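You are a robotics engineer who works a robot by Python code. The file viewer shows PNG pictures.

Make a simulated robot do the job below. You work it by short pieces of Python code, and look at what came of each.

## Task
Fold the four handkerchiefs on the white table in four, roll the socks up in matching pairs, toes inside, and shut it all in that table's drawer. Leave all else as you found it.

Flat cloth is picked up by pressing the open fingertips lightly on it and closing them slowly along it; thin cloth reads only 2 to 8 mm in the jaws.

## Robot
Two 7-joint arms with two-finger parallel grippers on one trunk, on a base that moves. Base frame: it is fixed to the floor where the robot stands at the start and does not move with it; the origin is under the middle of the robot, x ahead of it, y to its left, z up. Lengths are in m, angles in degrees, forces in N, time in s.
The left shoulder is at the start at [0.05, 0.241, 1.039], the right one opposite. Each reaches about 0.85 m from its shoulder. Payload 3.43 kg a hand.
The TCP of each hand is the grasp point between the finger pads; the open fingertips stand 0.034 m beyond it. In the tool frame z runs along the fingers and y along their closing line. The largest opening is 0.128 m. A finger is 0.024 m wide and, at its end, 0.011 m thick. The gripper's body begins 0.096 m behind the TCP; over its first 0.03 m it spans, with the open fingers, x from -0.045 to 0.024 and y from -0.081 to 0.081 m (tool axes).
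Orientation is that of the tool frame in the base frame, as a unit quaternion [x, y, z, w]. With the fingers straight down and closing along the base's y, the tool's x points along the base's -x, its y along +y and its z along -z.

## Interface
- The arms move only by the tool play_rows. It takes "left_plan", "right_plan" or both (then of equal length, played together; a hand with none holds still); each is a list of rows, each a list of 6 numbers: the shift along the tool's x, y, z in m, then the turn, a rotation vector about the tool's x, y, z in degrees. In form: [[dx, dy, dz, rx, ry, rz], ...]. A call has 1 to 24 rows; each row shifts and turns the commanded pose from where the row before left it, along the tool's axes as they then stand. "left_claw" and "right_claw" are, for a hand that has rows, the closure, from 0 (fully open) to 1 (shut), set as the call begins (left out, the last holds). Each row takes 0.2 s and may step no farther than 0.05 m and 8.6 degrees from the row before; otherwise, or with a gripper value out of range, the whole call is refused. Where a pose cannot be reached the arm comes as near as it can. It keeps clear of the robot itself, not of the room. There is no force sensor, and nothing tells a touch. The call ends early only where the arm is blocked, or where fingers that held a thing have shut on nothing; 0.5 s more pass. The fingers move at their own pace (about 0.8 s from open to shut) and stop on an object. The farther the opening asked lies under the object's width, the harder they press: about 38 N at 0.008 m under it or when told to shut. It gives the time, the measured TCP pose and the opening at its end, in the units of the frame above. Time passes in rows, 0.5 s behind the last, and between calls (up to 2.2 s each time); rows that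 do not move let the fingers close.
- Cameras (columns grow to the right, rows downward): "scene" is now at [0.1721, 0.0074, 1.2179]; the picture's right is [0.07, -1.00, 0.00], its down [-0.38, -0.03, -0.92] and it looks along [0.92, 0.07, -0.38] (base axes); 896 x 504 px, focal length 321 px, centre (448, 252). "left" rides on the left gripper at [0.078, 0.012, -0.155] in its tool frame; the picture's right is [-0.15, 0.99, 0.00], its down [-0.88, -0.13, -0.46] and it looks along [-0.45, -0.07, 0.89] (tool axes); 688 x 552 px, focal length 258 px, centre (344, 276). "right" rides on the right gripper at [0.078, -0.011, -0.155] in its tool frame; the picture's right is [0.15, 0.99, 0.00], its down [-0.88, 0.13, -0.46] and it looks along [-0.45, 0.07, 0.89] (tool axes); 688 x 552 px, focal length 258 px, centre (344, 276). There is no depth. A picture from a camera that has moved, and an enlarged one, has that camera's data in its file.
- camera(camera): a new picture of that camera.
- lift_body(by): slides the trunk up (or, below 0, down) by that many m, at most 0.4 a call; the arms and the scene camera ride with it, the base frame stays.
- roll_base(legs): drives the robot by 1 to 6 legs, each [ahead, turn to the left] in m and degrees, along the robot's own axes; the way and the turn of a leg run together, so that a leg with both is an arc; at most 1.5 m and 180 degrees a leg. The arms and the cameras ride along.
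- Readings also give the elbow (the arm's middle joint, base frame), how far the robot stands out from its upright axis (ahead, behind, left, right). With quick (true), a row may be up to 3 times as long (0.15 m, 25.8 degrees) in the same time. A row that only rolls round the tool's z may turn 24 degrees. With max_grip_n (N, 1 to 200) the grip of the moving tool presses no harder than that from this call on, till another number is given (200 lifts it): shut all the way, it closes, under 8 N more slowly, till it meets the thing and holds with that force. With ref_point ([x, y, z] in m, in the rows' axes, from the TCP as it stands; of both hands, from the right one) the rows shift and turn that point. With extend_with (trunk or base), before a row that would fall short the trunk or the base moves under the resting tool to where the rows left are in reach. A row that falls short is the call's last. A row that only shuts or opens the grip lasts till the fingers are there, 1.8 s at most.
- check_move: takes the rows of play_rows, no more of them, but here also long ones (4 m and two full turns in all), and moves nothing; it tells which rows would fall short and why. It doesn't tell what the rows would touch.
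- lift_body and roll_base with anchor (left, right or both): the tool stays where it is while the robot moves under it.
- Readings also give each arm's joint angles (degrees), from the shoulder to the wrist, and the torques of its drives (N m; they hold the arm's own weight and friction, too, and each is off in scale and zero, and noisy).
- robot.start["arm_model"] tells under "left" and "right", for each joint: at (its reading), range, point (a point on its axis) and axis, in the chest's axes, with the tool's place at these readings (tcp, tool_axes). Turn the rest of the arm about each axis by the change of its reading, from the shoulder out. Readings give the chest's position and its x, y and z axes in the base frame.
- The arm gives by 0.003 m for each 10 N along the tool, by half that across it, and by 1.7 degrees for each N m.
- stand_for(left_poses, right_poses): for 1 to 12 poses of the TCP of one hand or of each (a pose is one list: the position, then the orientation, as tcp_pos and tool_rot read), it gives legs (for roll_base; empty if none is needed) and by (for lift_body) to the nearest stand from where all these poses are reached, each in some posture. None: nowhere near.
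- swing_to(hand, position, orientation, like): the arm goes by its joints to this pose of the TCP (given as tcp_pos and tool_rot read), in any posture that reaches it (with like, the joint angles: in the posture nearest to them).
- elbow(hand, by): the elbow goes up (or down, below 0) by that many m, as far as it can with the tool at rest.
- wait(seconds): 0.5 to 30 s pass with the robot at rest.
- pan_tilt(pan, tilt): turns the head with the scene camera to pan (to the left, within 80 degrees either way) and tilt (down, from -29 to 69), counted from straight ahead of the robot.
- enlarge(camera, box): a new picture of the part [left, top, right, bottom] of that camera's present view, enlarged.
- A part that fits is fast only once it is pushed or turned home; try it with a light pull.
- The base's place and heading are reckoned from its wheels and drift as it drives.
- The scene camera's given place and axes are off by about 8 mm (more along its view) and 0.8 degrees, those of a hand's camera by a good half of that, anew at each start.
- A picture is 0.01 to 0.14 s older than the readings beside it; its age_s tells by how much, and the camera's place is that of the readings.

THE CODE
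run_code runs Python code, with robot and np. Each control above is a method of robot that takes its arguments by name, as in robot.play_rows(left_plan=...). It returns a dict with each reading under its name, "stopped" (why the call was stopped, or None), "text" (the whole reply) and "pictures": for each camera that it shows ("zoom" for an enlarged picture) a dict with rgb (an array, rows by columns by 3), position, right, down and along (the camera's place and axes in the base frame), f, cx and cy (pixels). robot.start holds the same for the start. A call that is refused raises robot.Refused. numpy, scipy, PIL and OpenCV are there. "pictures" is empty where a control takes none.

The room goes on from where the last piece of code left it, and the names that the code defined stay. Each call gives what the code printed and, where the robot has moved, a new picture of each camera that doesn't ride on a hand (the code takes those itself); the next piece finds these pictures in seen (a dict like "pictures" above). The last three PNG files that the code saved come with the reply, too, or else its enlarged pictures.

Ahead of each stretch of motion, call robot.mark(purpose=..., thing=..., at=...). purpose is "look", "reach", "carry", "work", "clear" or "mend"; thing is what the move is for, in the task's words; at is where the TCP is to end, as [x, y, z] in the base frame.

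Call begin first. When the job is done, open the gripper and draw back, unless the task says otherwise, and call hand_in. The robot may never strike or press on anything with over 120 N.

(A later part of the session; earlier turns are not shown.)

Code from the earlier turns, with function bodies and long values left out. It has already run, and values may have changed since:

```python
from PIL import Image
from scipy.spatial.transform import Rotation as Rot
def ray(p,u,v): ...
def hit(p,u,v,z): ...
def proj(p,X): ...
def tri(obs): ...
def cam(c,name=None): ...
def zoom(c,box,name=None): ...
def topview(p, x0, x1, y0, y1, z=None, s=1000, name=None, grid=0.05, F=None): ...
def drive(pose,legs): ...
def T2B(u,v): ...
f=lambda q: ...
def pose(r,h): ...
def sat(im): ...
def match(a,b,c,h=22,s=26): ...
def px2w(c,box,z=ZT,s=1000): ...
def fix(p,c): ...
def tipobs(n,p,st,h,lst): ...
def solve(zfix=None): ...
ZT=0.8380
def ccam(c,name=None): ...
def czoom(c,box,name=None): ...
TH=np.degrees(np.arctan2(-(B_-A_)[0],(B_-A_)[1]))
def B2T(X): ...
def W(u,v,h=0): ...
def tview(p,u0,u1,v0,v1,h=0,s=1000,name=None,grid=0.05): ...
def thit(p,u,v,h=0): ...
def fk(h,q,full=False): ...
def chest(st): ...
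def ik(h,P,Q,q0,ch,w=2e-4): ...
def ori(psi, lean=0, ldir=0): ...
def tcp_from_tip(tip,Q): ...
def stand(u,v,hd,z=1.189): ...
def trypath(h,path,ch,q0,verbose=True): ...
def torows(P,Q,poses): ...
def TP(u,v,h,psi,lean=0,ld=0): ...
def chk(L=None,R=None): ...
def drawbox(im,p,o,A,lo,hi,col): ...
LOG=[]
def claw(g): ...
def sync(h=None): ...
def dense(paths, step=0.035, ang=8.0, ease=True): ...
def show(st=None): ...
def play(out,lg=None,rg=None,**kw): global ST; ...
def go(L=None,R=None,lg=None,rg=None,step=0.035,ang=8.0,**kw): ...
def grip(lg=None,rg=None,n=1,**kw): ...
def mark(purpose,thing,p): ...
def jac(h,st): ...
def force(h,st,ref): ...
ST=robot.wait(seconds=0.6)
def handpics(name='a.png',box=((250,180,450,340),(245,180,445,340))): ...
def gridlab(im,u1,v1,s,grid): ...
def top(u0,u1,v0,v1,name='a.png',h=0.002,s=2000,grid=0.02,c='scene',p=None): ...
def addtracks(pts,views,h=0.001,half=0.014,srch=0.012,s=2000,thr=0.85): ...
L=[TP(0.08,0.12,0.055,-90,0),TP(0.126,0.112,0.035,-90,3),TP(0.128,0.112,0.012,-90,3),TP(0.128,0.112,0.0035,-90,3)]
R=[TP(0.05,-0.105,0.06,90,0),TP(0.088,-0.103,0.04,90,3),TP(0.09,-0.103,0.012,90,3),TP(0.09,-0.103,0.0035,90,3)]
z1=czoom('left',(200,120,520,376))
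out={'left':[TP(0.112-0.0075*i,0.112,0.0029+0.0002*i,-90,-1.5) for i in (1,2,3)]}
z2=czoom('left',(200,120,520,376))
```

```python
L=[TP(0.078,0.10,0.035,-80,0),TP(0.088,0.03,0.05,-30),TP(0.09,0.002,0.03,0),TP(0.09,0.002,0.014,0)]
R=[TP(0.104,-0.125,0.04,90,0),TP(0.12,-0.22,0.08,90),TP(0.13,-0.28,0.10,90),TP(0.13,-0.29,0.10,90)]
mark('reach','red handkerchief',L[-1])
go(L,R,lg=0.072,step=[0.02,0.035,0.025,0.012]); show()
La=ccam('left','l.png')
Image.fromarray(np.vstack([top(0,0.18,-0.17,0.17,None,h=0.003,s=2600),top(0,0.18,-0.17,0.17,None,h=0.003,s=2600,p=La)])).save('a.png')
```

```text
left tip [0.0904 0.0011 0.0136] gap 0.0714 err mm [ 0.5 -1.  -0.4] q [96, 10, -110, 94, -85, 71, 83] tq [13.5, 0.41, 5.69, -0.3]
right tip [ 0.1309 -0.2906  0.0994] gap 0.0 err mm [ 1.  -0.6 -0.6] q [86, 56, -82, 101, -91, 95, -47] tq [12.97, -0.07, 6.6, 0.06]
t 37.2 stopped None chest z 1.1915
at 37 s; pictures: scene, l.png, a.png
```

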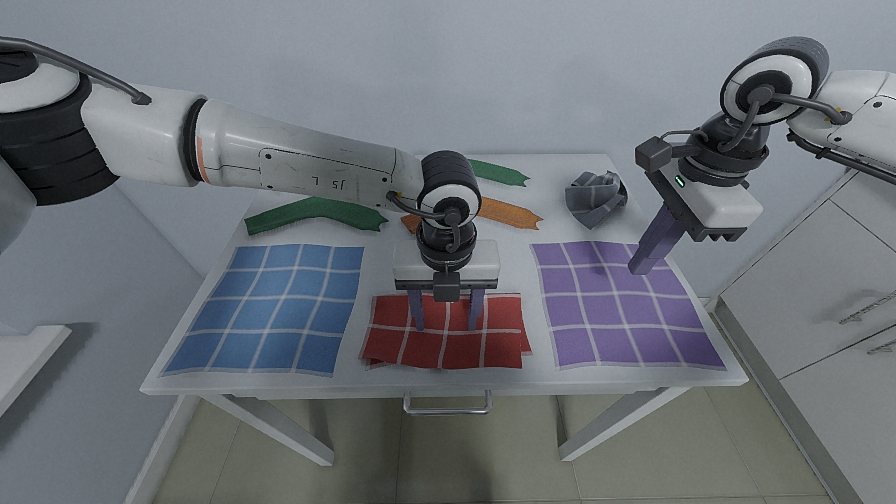

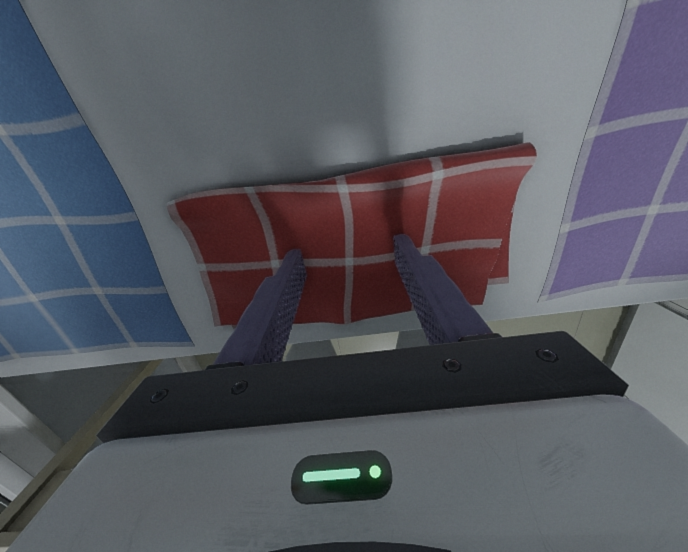

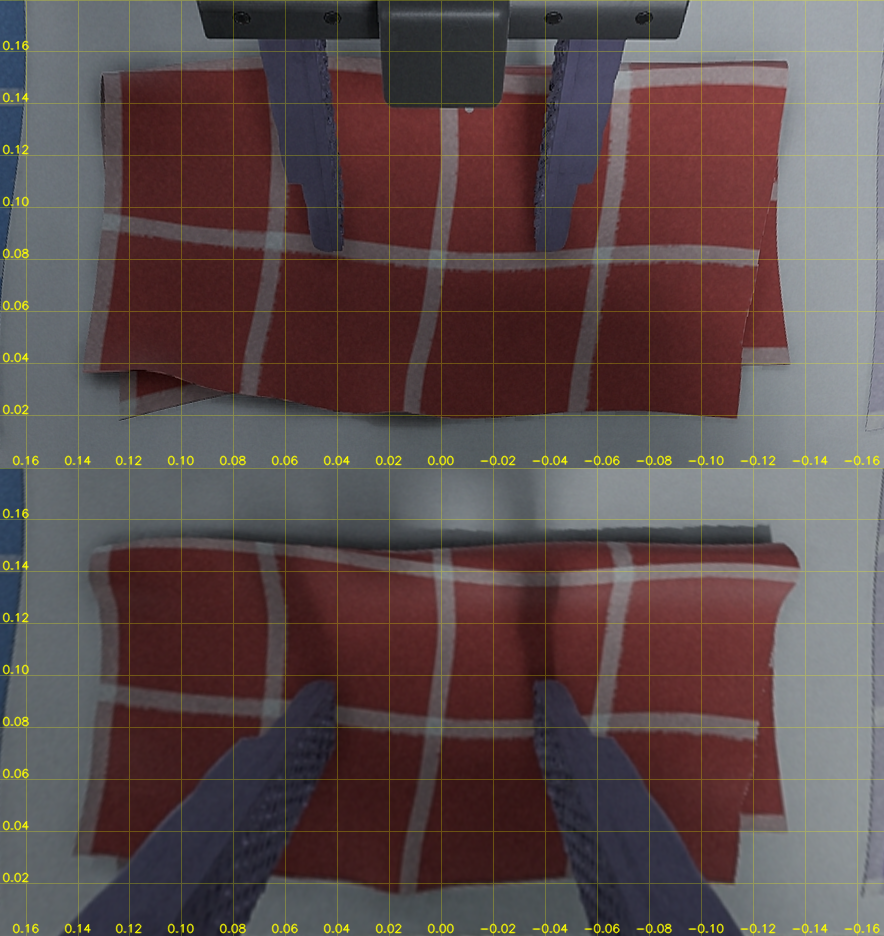

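```python
mark('work','red handkerchief',TP(0.09,0.002,0.004,0))
go([TP(0.09,0.002,0.0015,0)],step=0.006); show()
grip(lg=0,max_grip_n=20); show()
La=ccam('left','l.png')
_=top(0,0.18,-0.17,0.17,'a.png',h=0.003,s=2600)
```

```text
left tip [0.0905 0.0011 0.0038] gap 0.0714 err mm [ 0.5 -0.9  2.3] q [95, 10, -111, 94, -86, 70, 83] tq [11.0, -0.04, 3.36, -0.49]
right tip [ 0.1307 -0.2904  0.0996] gap 0.0 err mm [ 0.8 -0.5 -0.4] q [86, 56, -82, 101, -91, 95, -47] tq [11.93, -0.14, 5.92, 0.19]
t 38.3 stopped None chest z 1.1917
left tip [0.0913 0.0016 0.0039] gap 0.0028 err mm [ 1.2 -0.5  2.4] q [95, 10, -111, 93, -86, 70, 83] tq [10.82, 0.01, 3.83, -0.27]
right tip [ 0.1304 -0.2904  0.0999] gap 0.0 err mm [ 0.5 -0.5 -0.1] q [86, 56, -82, 101, -91, 95, -47] tq [13.07, 0.08, 5.85, -0.08]
t 41.6 stopped None chest z 1.1915
at 42 s; pictures: scene, l.png, a.png
```

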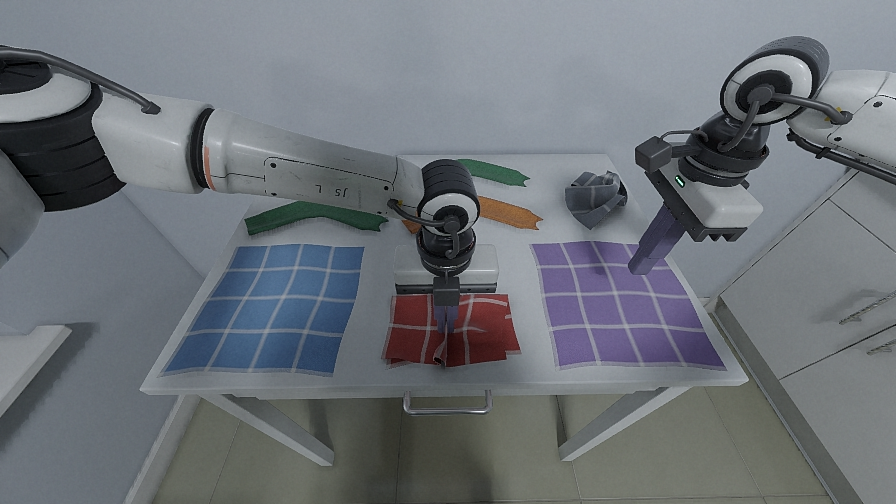

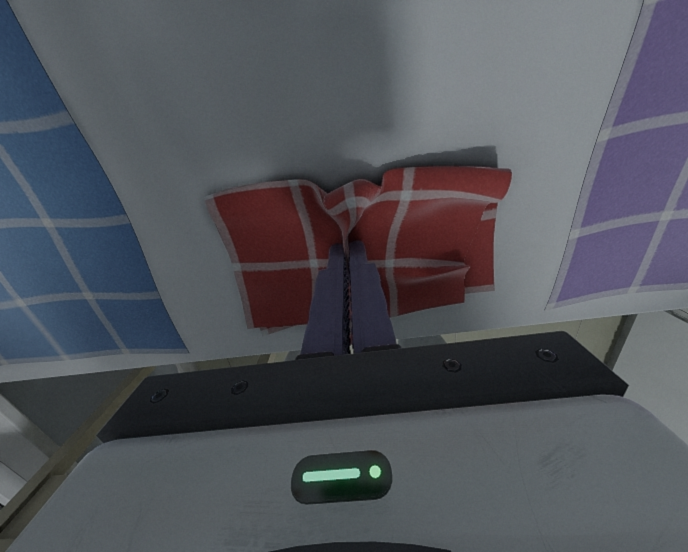

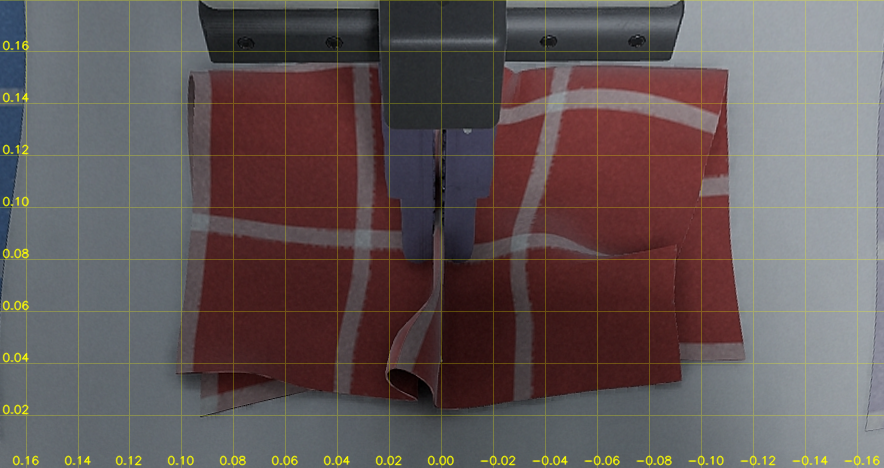

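```python
z1=czoom('scene',[375,285,525,370])
mark('work','red handkerchief',TP(0.09,0.0,0.135,0))
go([TP(0.09,0.002,0.06,0),TP(0.09,0.002,0.135,0)],step=0.02); show()
z2=czoom('scene',[330,240,560,375]); La=ccam('left');Ra=ccam('right')
Image.fromarray(np.vstack([z1['rgb'],z2['rgb']])).save('a.png')
Image.fromarray(np.hstack([La['rgb'],Ra['rgb']])).save('b.png')
```

```text
left tip [0.0904 0.0016 0.1352] gap 0.0025 err mm [ 0.4 -0.6  0.2] q [108, 12, -102, 95, -73, 82, 81] tq [12.23, 0.55, 5.85, -2.17]
right tip [ 0.1308 -0.2905  0.0996] gap 0.0 err mm [ 0.9 -0.5 -0.4] q [86, 56, -82, 101, -91, 95, -47] tq [13.12, -0.07, 6.41, -0.39]
t 43.7 stopped None chest z 1.1894
at 45 s; pictures: scene, a.png, b.png
```

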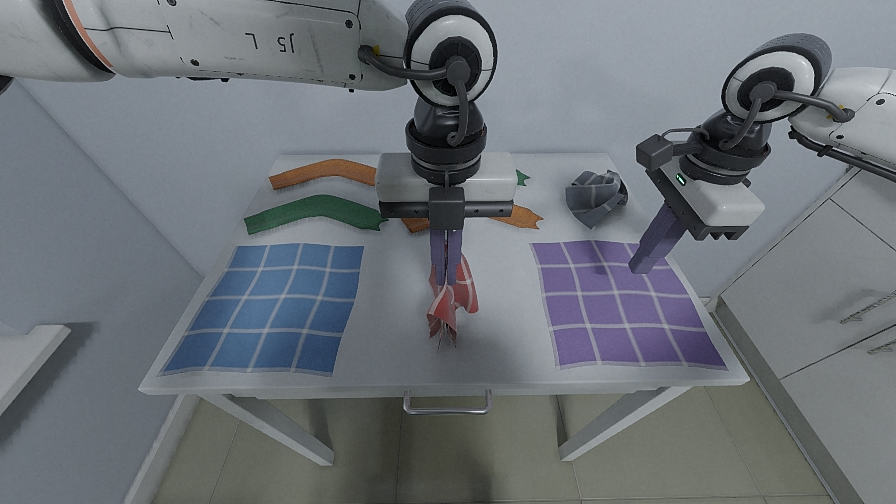

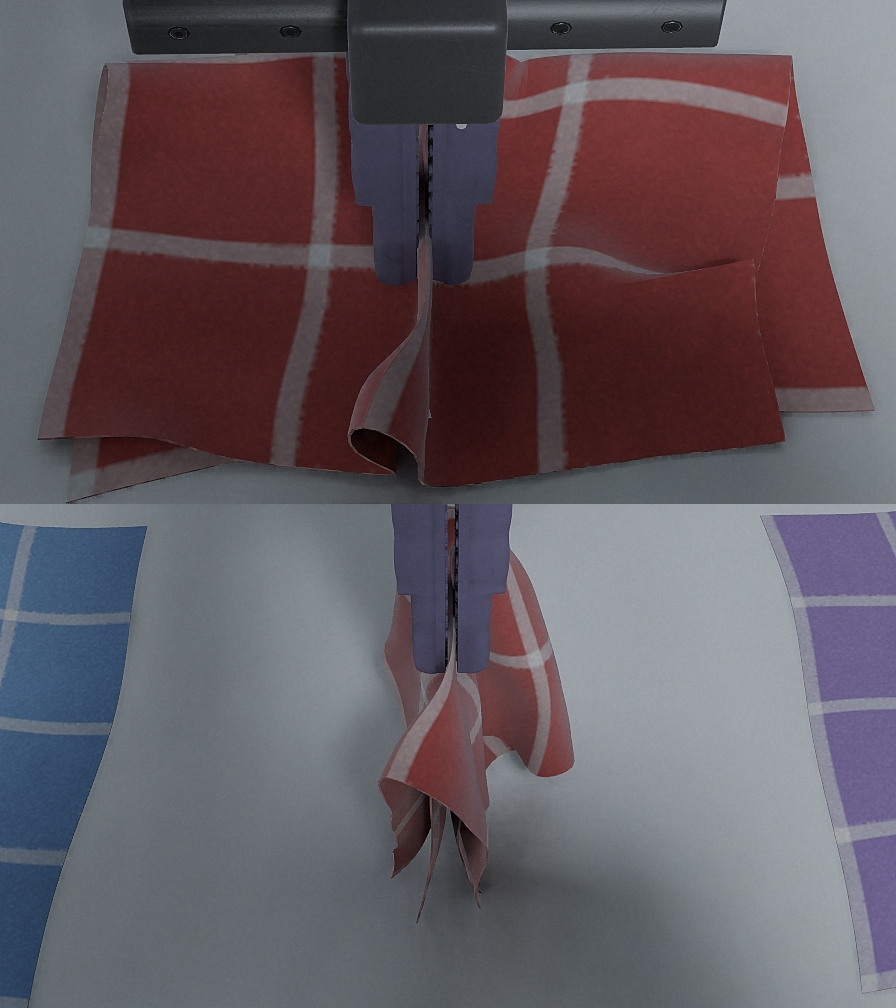

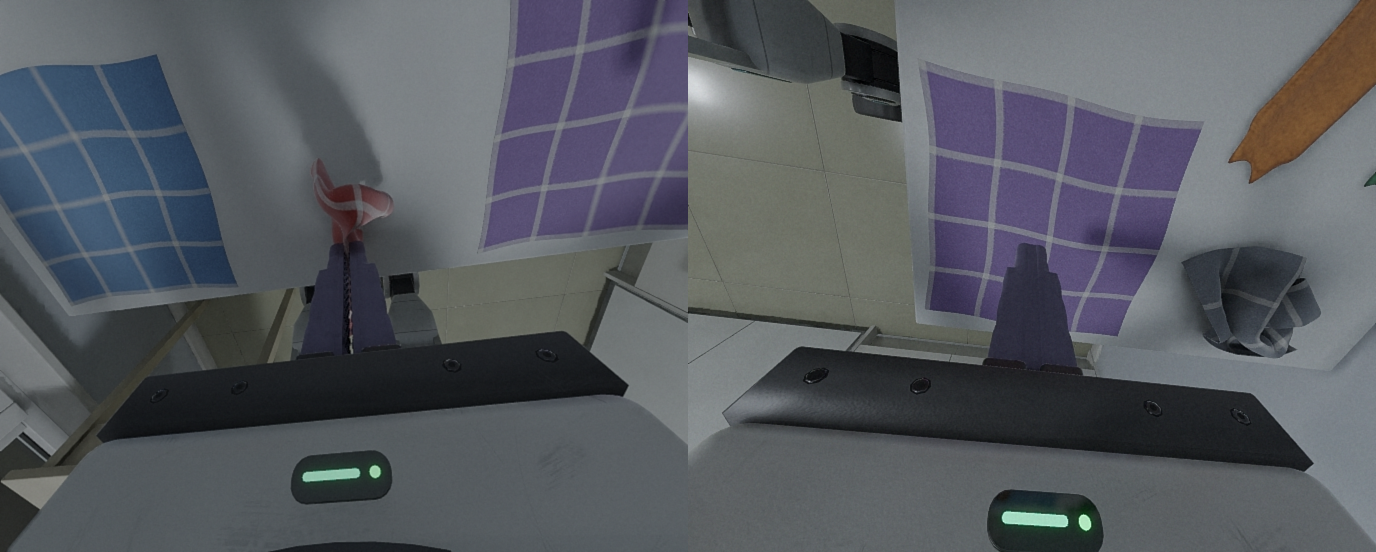

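```python
L=[TP(0.09,0.018,0.10,0,6,-90),TP(0.09,0.055,0.058,0,20,-90),TP(0.09,0.095,0.024,0,33,-90),TP(0.09,0.120,0.013,0,38,-90)]
mark('work','red handkerchief',L[-1])
go(L,step=0.015,ang=5); show()
z2=czoom('scene',[340,265,520,385],'a.png'); La=czoom('left',[200,100,600,420],'l.png')
```

```text
left tip [0.0898 0.1196 0.0127] gap 0.0025 err mm [-0.3 -0.4 -0.3] q [79, 60, -101, 110, -71, 45, 37] tq [9.25, 1.53, 5.25, 1.32]
right tip [ 0.1307 -0.2904  0.0997] gap 0.0 err mm [ 0.8 -0.5 -0.3] q [86, 56, -82, 101, -91, 95, -47] tq [12.72, -0.54, 5.71, -0.62]
t 48.8 stopped None chest z 1.1894
at 49 s; pictures: scene, a.png, l.png
```

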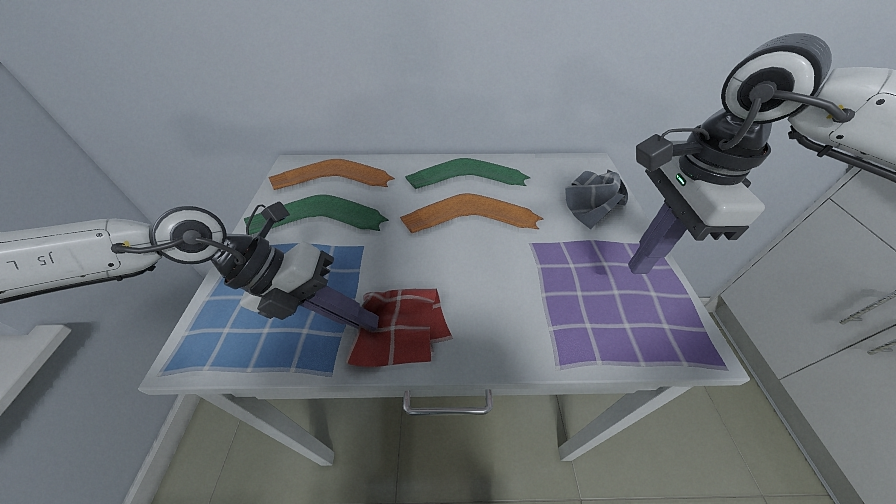

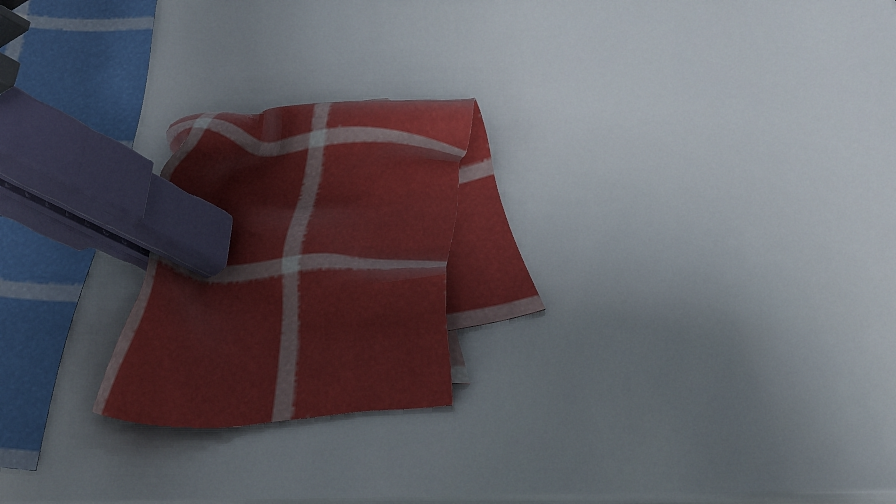

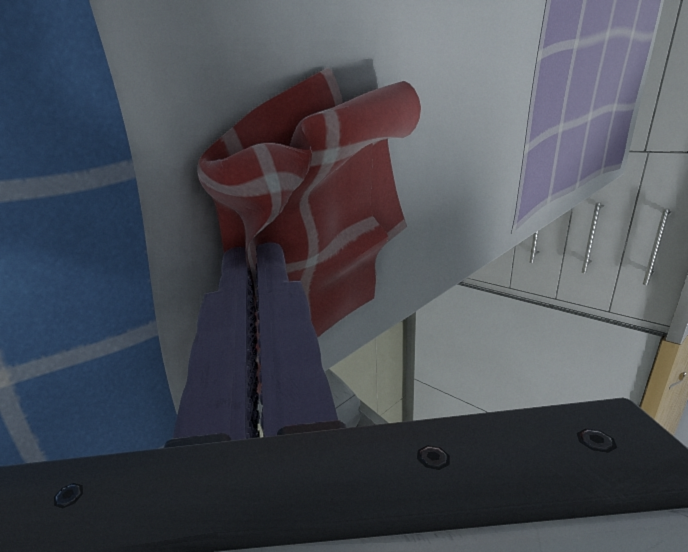

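```python
mark('clear','red handkerchief',TP(0.12,0.30,0.12,-60))
go([TP(0.09,0.123,0.017,0,38,-90)],lg=0.022,max_grip_n=200)
go([TP(0.09,0.15,0.05,0,36,-90),TP(0.12,0.26,0.11,-30,10,-90),TP(0.13,0.30,0.12,-60)],step=[0.015,0.035,0.03]); show()
_=top(-0.01,0.2,-0.06,0.2,'a.png',h=0.005,s=3000)
La=ccam('left','l.png')
```

```text
left tip [0.1297 0.2995 0.1195] gap 0.0216 err mm [-0.4 -0.5 -0.5] q [103, 59, -100, 105, -83, 90, -14] tq [11.16, -1.39, 5.9, -0.44]
right tip [ 0.1308 -0.2905  0.0998] gap 0.0 err mm [ 0.9 -0.5 -0.2] q [86, 56, -82, 101, -91, 95, -47] tq [12.91, -0.14, 5.99, -0.01]
t 52.4 stopped None chest z 1.1892
at 52 s; pictures: scene, a.png, l.png
```

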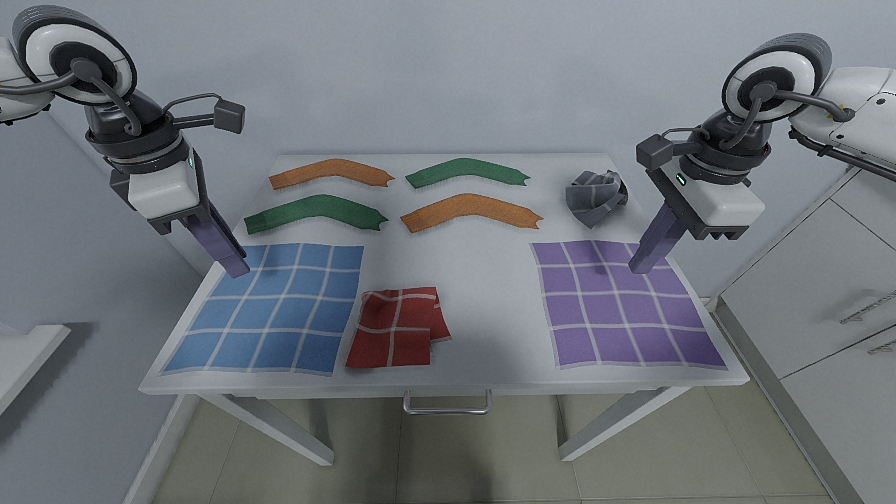

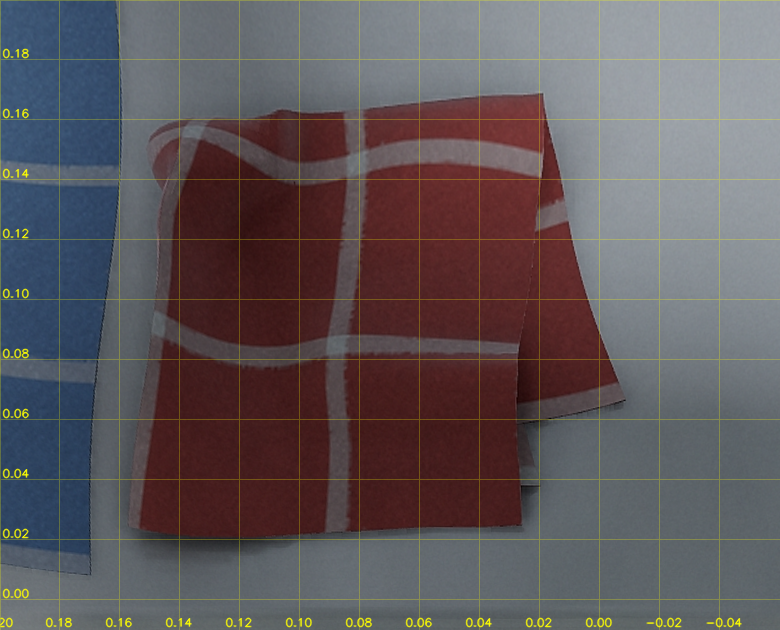

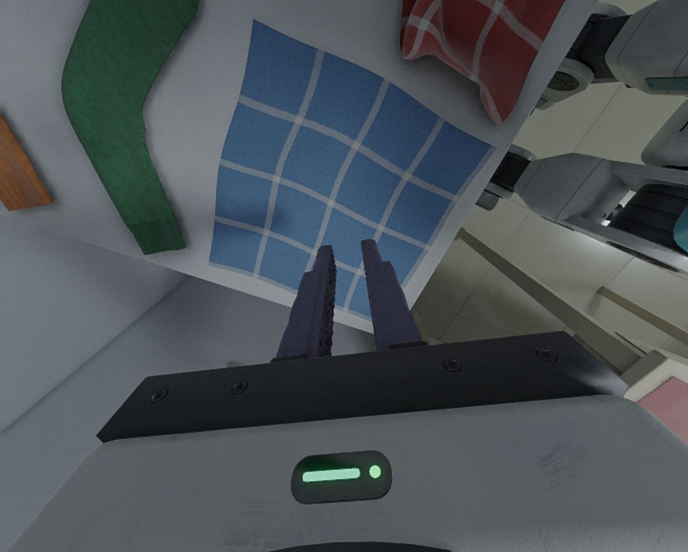

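```python
R=[TP(0.09,-0.10,0.07,70),TP(0.055,0.015,0.04,49,1,139),TP(0.0545,0.020,0.012,49,1,139),TP(0.0545,0.020,0.001,49,1,139)]
mark('mend','red handkerchief',R[-1])
go(R=R,rg=0.051,step=[0.04,0.03,0.015,0.006]); show()
z1=czoom('right',[200,120,500,360])
grip(rg=0.022); show()
z2=czoom('right',[200,120,500,360])
Image.fromarray(np.hstack([z1['rgb'],z2['rgb']])).save('b.png')
_=top(-0.01,0.2,-0.06,0.2,'a.png',h=0.005,s=3000)
```

```text
left tip [0.1291 0.2993 0.1199] gap 0.0216 err mm [-1.  -0.8 -0.1] q [103, 59, -99, 105, -83, 90, -14] tq [9.94, -1.45, 5.9, -0.45]
right tip [0.0555 0.0201 0.0034] gap 0.051 err mm [0.8 0.2 2.4] q [78, 11, -91, 98, -101, 88, 37] tq [10.53, -1.09, 3.72, 0.39]
t 55.3 stopped None chest z 1.1852
left tip [0.1291 0.2995 0.1197] gap 0.0216 err mm [-1.  -0.6 -0.3] q [103, 59, -99, 105, -83, 90, -14] tq [11.26, -2.37, 5.87, -0.96]
right tip [0.0555 0.0208 0.0035] gap 0.0218 err mm [0.9 0.8 2.5] q [78, 12, -91, 98, -101, 88, 37] tq [11.59, -0.01, 3.64, -0.14]
t 56.5 stopped None chest z 1.185
at 57 s; pictures: scene, b.png, a.png
```

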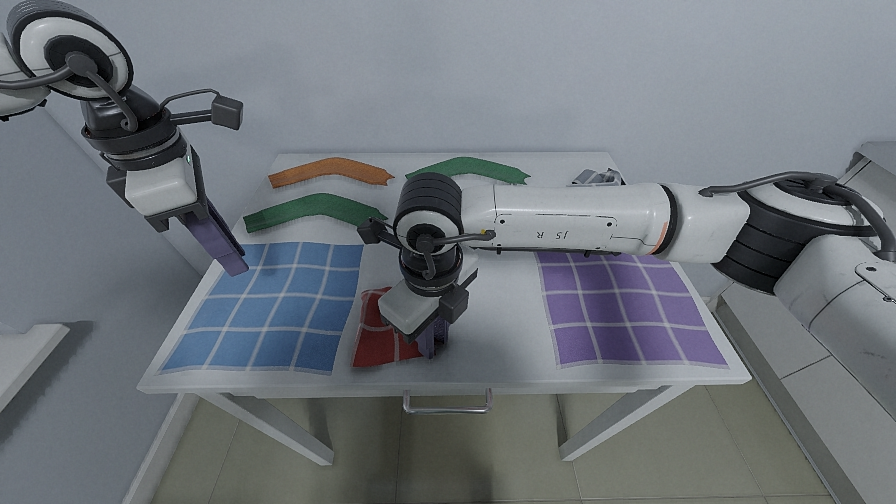

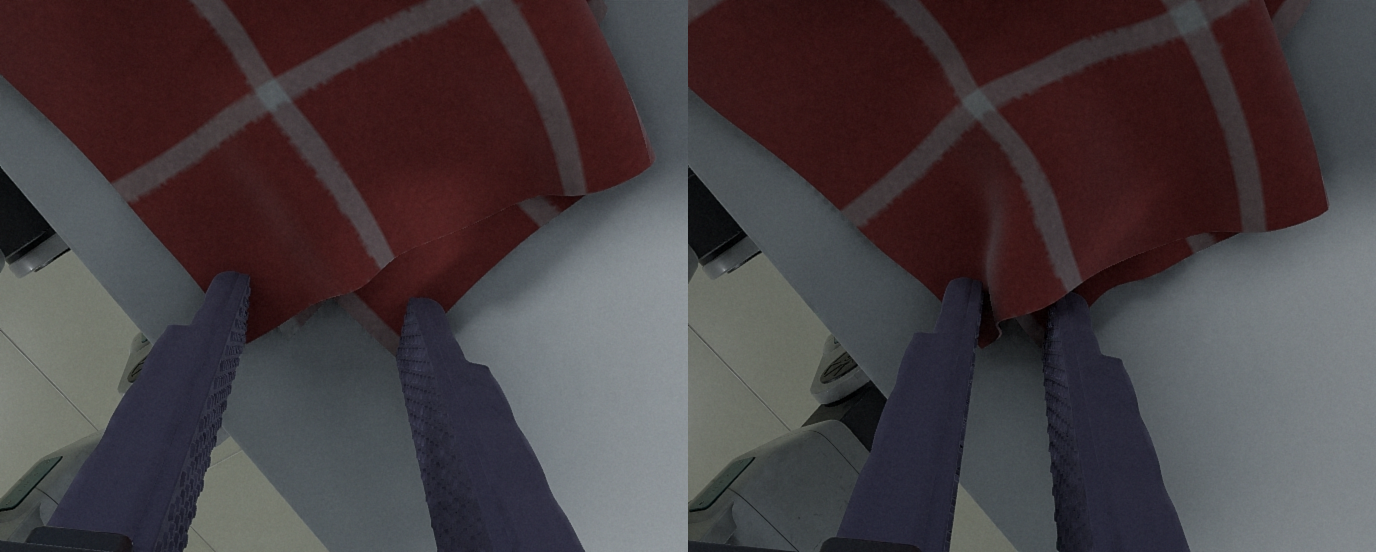

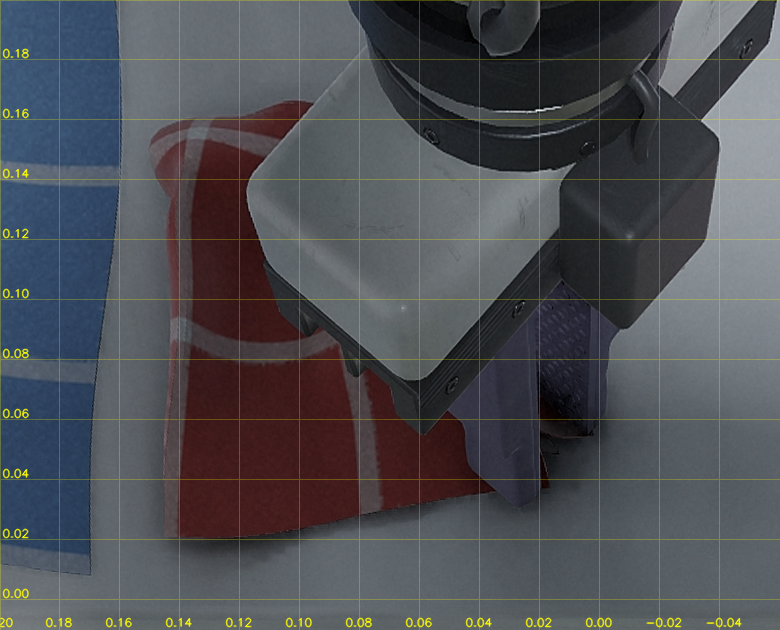

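```python
def robT(st=None):
    st=st or ST; x,y,hd=st['robot x, y, heading']; p=B2T([x,y,ZT]); return np.array([p[0],p[1],hd-TH])
def before_turn(ps,turn,ahead=0):
    # pose that ends up at ps after the base turns by `turn` on the spot
    x,y,_=ST['robot x, y, heading']; c=np.array([x,y,0]); Rz=Rot.from_euler('z',-turn,degrees=True)
    return c+Rz.apply(ps[0]-c),Rz*ps[1]
def roll(legs,**kw):
    global ST
    ST=robot.roll_base(legs=[[float(a),float(b)] for a,b in legs],**kw); LOG.append(ST); sync(); print('base',robT(),ST['stopped'])
print(robT()); turn=20-robT()[2]
Lp=before_turn(TP(0.147,0.409,0.07,-90),turn); Rp=before_turn(TP(0.147,0.183,0.07,90),turn)
mark('reach','blue handkerchief',TP(0.147,0.409,0.07,-90))
go([TP(0.15,0.29,0.115,-70),Lp],[TP(0.0545,0.018,0.05,49),Rp],step=[0.02,0.035])
_=top(-0.01,0.2,-0.06,0.2,'a.png',h=0.005,s=3000)
roll([[0,turn]]); show()
_=top(-0.02,0.32,0.0,0.48,'b.png',h=0.002,s=2000)
```

```text
[-0.3263  0.0113 -1.5131]
base [-0.3287  0.0094 20.0869] None
left tip [0.1485 0.408  0.0706] gap 0.0216 err mm [0. 0. 0.] q [93, 29, -97, 66, -85, 86, -73] tq [15.56, -0.6, 5.08, -0.66]
right tip [0.1484 0.1812 0.0699] gap 0.0216 err mm [0. 0. 0.] q [86, 8, -86, 73, -94, 92, -5] tq [15.81, -0.72, 5.77, 0.3]
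t 61.0 stopped None chest z 1.185
at 61 s; pictures: scene, a.png, b.png
```

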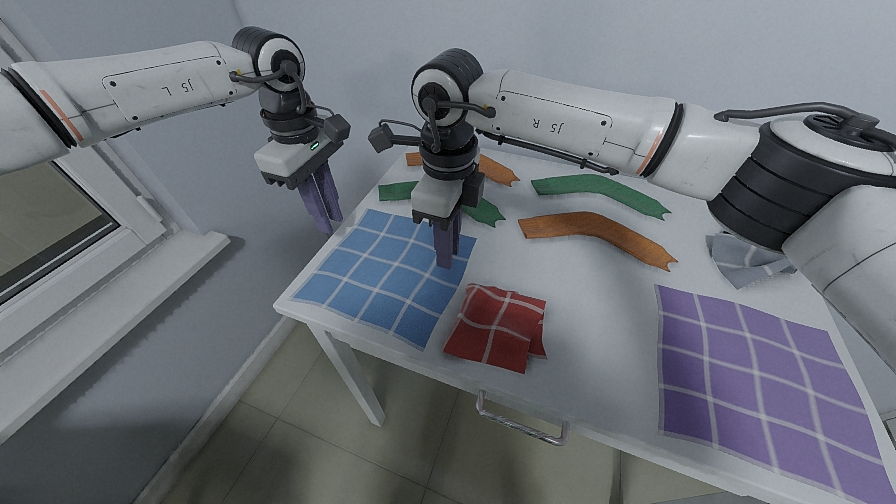

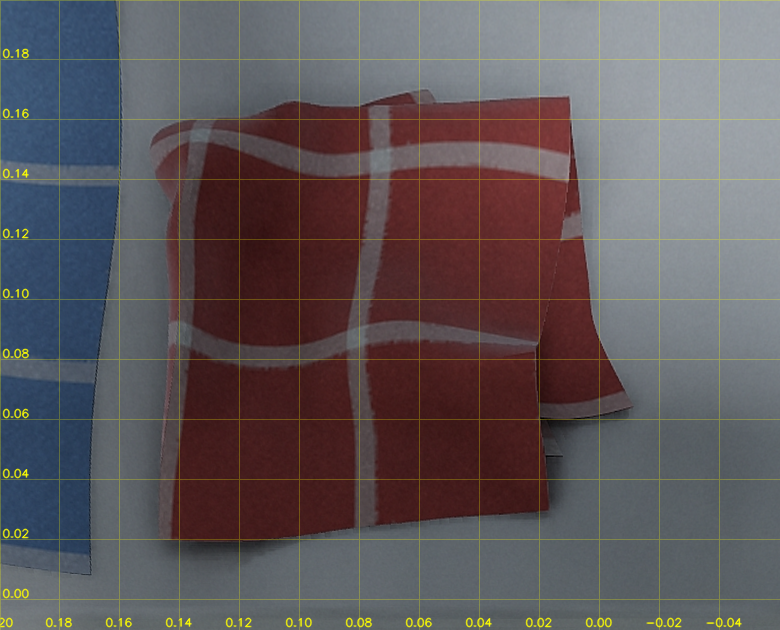

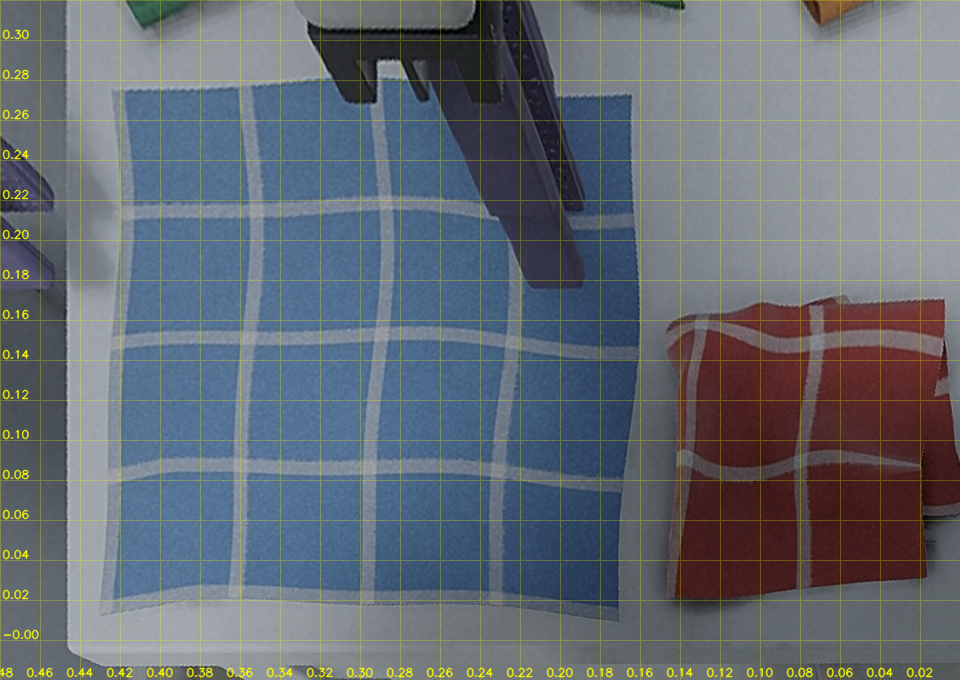

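```python
L=[TP(0.144,0.405,0.012,-90),TP(0.144,0.405,0.0,-90)];R=[TP(0.141,0.181,0.012,90),TP(0.141,0.181,0.0,90)]
mark('reach','blue handkerchief',L[-1])
go(L,R,lg=0.066,rg=0.066,step=[0.02,0.006]); show()
mark('work','blue handkerchief',L[-1])
grip(0,0,max_grip_n=20); show()
_=handpics(box=((150,0,550,320),(140,0,540,320)))
_=top(-0.02,0.32,0.1,0.48,'b.png',h=0.002,s=2000)
```

```text
left tip [0.144  0.4053 0.0035] gap 0.0661 err mm [-0.1  0.4  3.5] q [87, 29, -99, 66, -88, 79, -73] tq [12.05, -0.73, 4.2, -0.21]
right tip [0.1407 0.1812 0.003 ] gap 0.0664 err mm [-0.4  0.2  3. ] q [80, 8, -90, 73, -99, 86, -4] tq [12.66, -1.77, 4.75, -0.47]
t 62.3 stopped None chest z 1.1853
left tip [0.1448 0.4043 0.0034] gap 0.0022 err mm [ 0.5 -0.6  3.4] q [87, 29, -99, 66, -88, 79, -73] tq [12.14, 0.05, 3.97, -0.24]
right tip [0.1409 0.1821 0.0031] gap 0.0022 err mm [-0.4  1.   3.1] q [80, 8, -90, 73, -99, 86, -4] tq [12.85, -0.96, 4.0, 0.27]
t 66.2 stopped None chest z 1.185
at 66 s; pictures: scene, a.png, b.png
```

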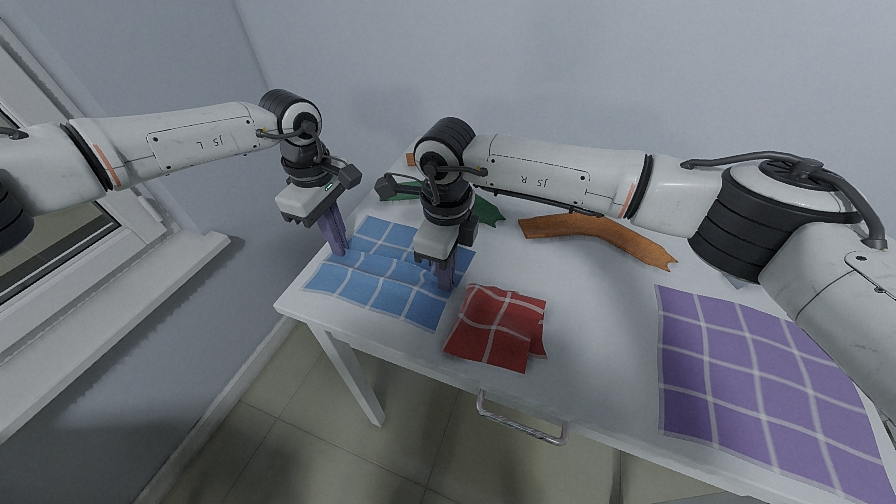

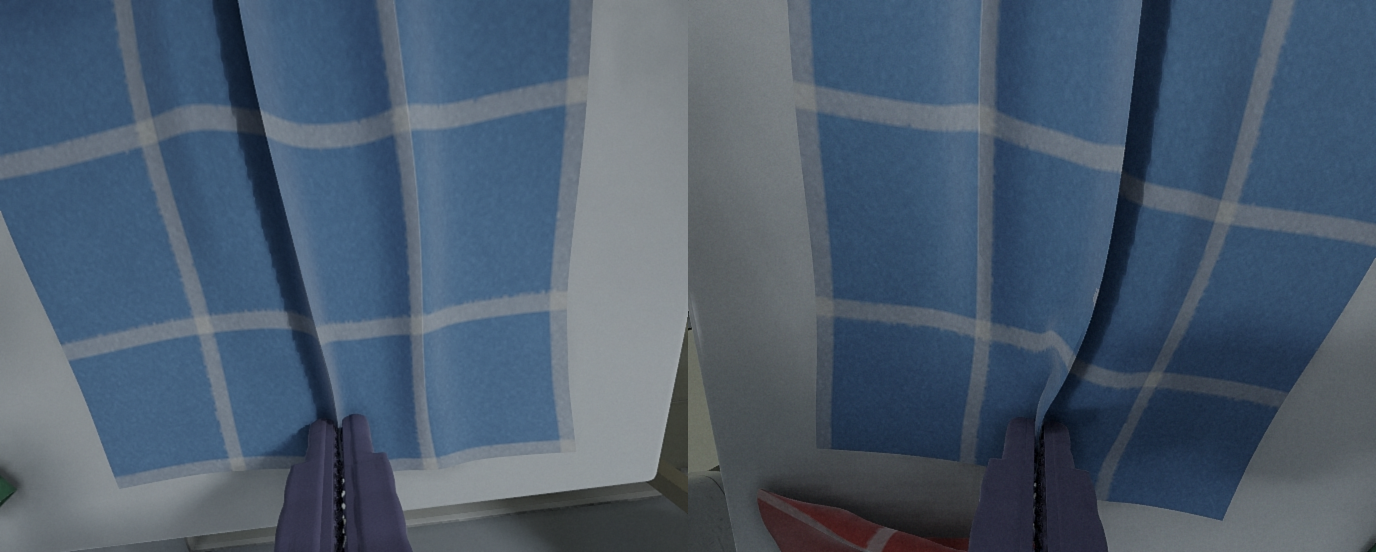

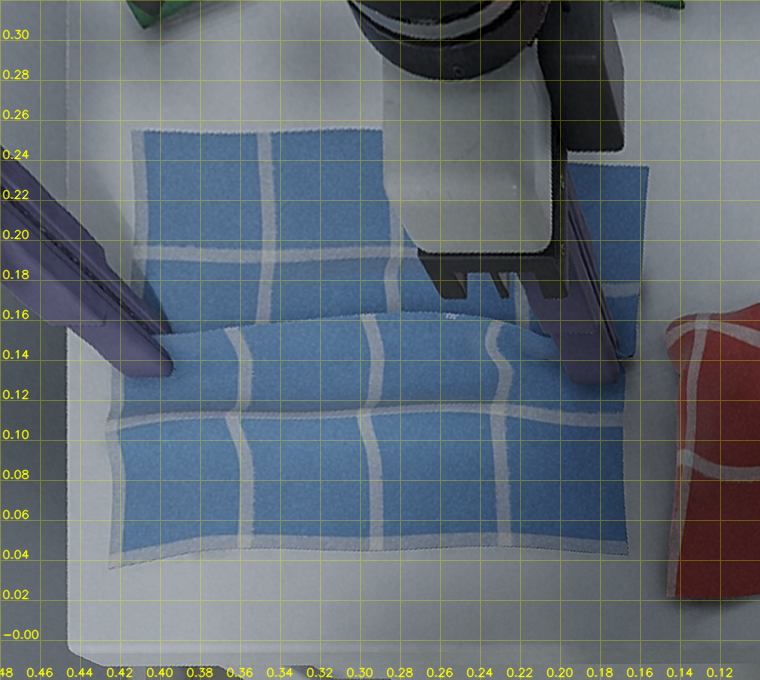

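```python
def pair(u,h,lean,vl,vr,du=0): return TP(u,vl,h,-90,lean),TP(u+du,vr,h,90,lean)
P1=[pair(0.146,0.06,0,0.406,0.181,-0.003),pair(0.16,0.135,0,0.407,0.180,-0.003)]
mark('work','blue handkerchief',P1[-1][0])
go([p[0] for p in P1],[p[1] for p in P1],step=0.02); show()
z1=czoom('scene',[280,160,520,350],'a.png')
_=handpics('b.png',box=((150,0,550,320),(140,0,540,320)))
```

```text
left tip [0.1595 0.407  0.1352] gap 0.0022 err mm [-0.6  0.1  0.2] q [98, 26, -94, 61, -83, 93, -76] tq [16.17, 0.1, 5.08, -1.6]
right tip [0.1573 0.1808 0.1354] gap 0.0022 err mm [0.2 0.8 0.4] q [92, 7, -83, 70, -90, 98, -7] tq [16.27, -0.12, 5.09, -0.15]
t 68.2 stopped None chest z 1.185
at 70 s; pictures: scene, a.png, b.png
```

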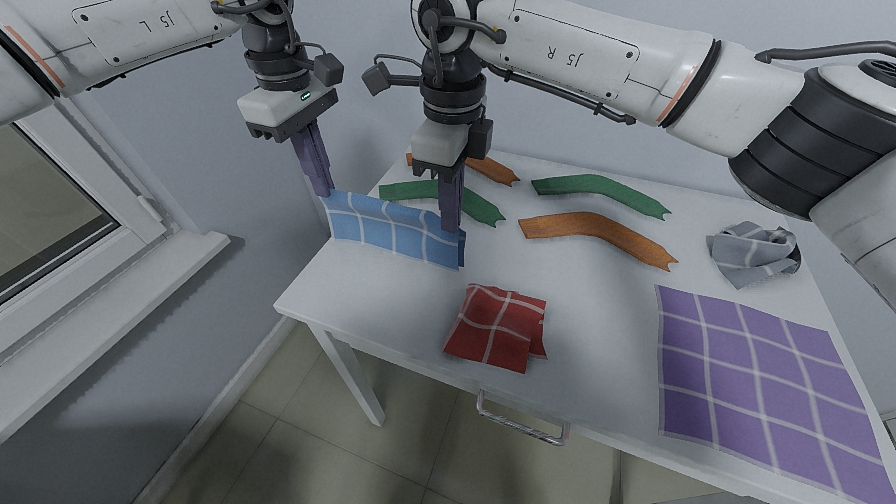

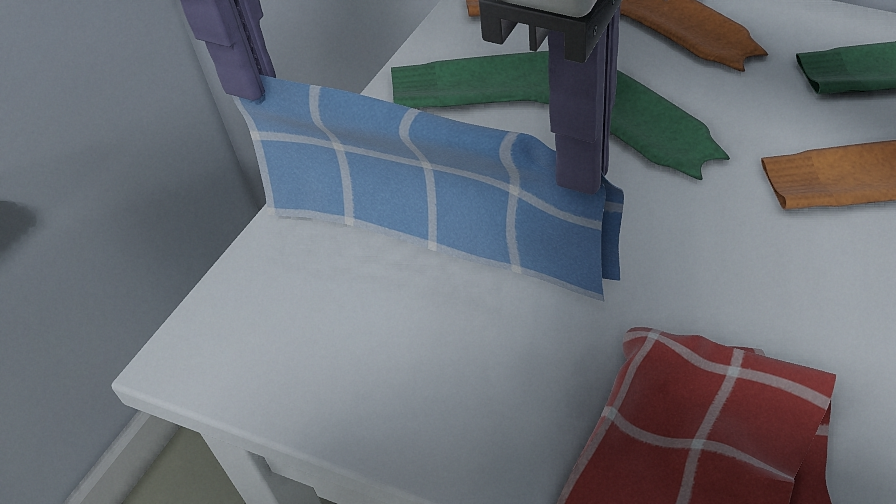

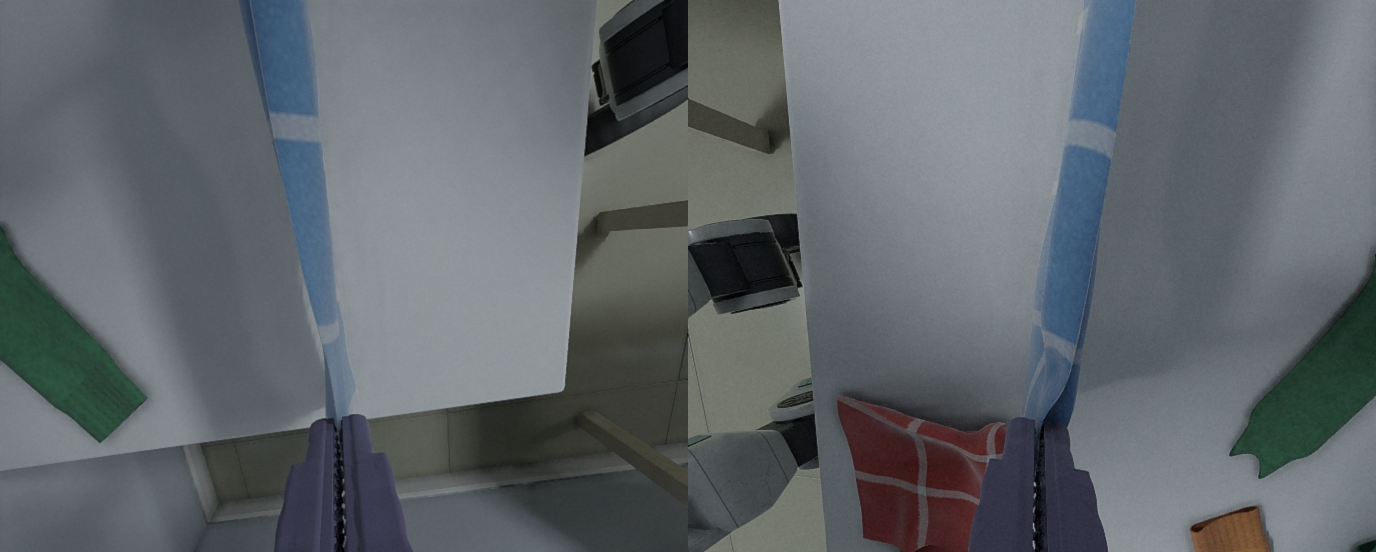

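```python
P2=[pair(0.150,0.102,3,0.407,0.181,-0.003),pair(0.112,0.055,14,0.407,0.181,-0.003),pair(0.072,0.022,24,0.407,0.181,-0.003),pair(0.052,0.012,28,0.407,0.181,-0.003)]
assert 'every row' in chk([p[0] for p in P2],[p[1] for p in P2])['text']
mark('work','blue handkerchief',P2[-1][0])
go([p[0] for p in P2],[p[1] for p in P2],step=0.015,ang=5); show()
P3=[pair(0.051,0.016,28,0.407,0.181,-0.003)]
mark('clear','blue handkerchief',TP(0.03,0.407,0.07,-90))
go([p[0] for p in P3],[p[1] for p in P3],lg=0.022,rg=0.022,max_grip_n=200)
P4=[pair(0.028,0.055,22,0.407,0.181,-0.003),pair(0.04,0.09,5,0.41,0.13,-0.003)]
go([p[0] for p in P4],[p[1] for p in P4],step=[0.015,0.03]); show()
La=ccam('left');Ra=ccam('right')
Image.fromarray(np.vstack([top(-0.01,0.2,0.12,0.46,None,h=0.003,s=2500),top(-0.01,0.2,0.12,0.46,None,h=0.003,s=2500,p=La)])).save('a.png')
```

```text
every row is in reach
left tip [0.0528 0.4072 0.0115] gap 0.0022 err mm [ 0.8  0.5 -0.5] q [82, 66, -100, 119, -122, 54, -46] tq [8.85, 0.9, 5.62, 0.73]
right tip [0.0488 0.1821 0.0122] gap 0.0022 err mm [-0.1  1.   0.3] q [84, -2, -103, 103, -121, 96, 37] tq [12.47, -0.73, 6.23, 0.23]
t 73.8 stopped None chest z 1.1887
left tip [0.041  0.4098 0.0894] gap 0.0221 err mm [ 0.9 -0.2 -0.6] q [97, 53, -97, 103, -89, 83, -60] tq [11.25, -0.51, 5.97, -0.57]
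right tip [0.0381 0.1295 0.0903] gap 0.0224 err mm [ 1.2 -0.4  0.3] q [86, 15, -84, 108, -97, 98, 21] tq [13.24, -0.88, 5.78, 0.15]
t 77.5 stopped None chest z 1.1858
at 78 s; pictures: scene, a.png
```

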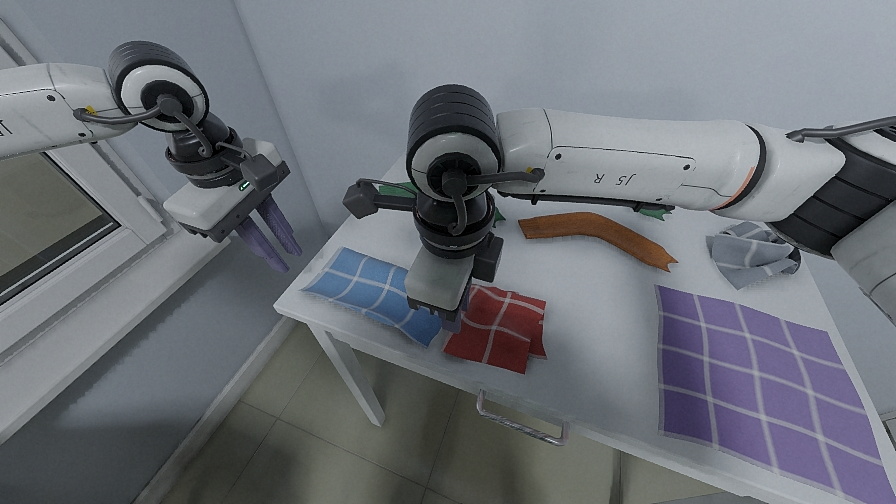

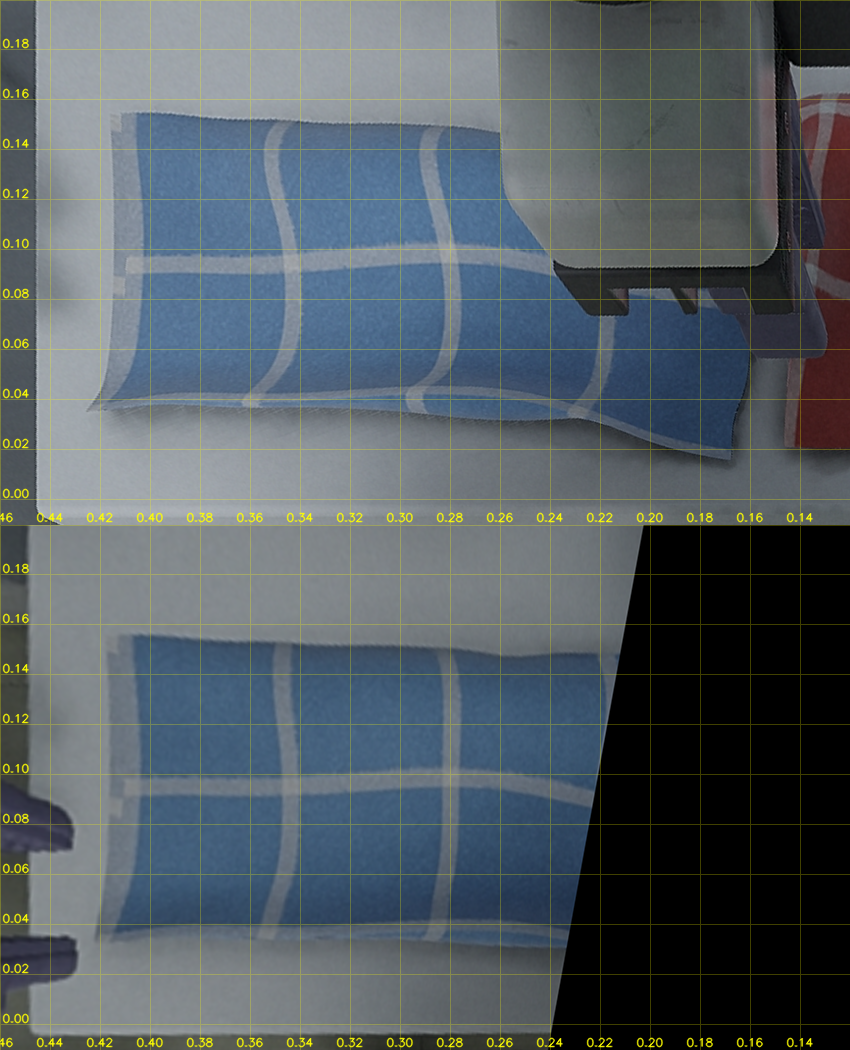

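```python
L=[TP(0.07,0.33,0.08,-50),TP(0.09,0.215,0.05,-5),TP(0.09,0.203,0.03,0)]
R=[TP(0.06,0.03,0.10,90),TP(0.10,-0.08,0.11,100),TP(0.11,-0.10,0.11,100)]
mark('reach','blue handkerchief',TP(0.09,0.203,0.004,0))
go(L,R,lg=0.064,step=[0.035,0.035,0.015]); show()
La=ccam('left','l.png')
Image.fromarray(np.vstack([top(-0.01,0.2,0.12,0.46,None,h=0.003,s=2500),top(-0.01,0.2,0.12,0.46,None,h=0.003,s=2500,p=La)])).save('a.png')
```

```text
left tip [0.0902 0.2029 0.0293] gap 0.0644 err mm [ 0.2 -0.1 -0.7] q [91, 17, -100, 90, -89, 80, 53] tq [13.77, 0.26, 6.13, -0.27]
right tip [ 0.1096 -0.0999  0.1103] gap 0.0224 err mm [-0.5  0.2  0.3] q [83, 62, -75, 124, -88, 99, -18] tq [10.32, -0.54, 5.61, -0.03]
t 81.2 stopped None chest z 1.1849
at 81 s; pictures: scene, l.png, a.png
```

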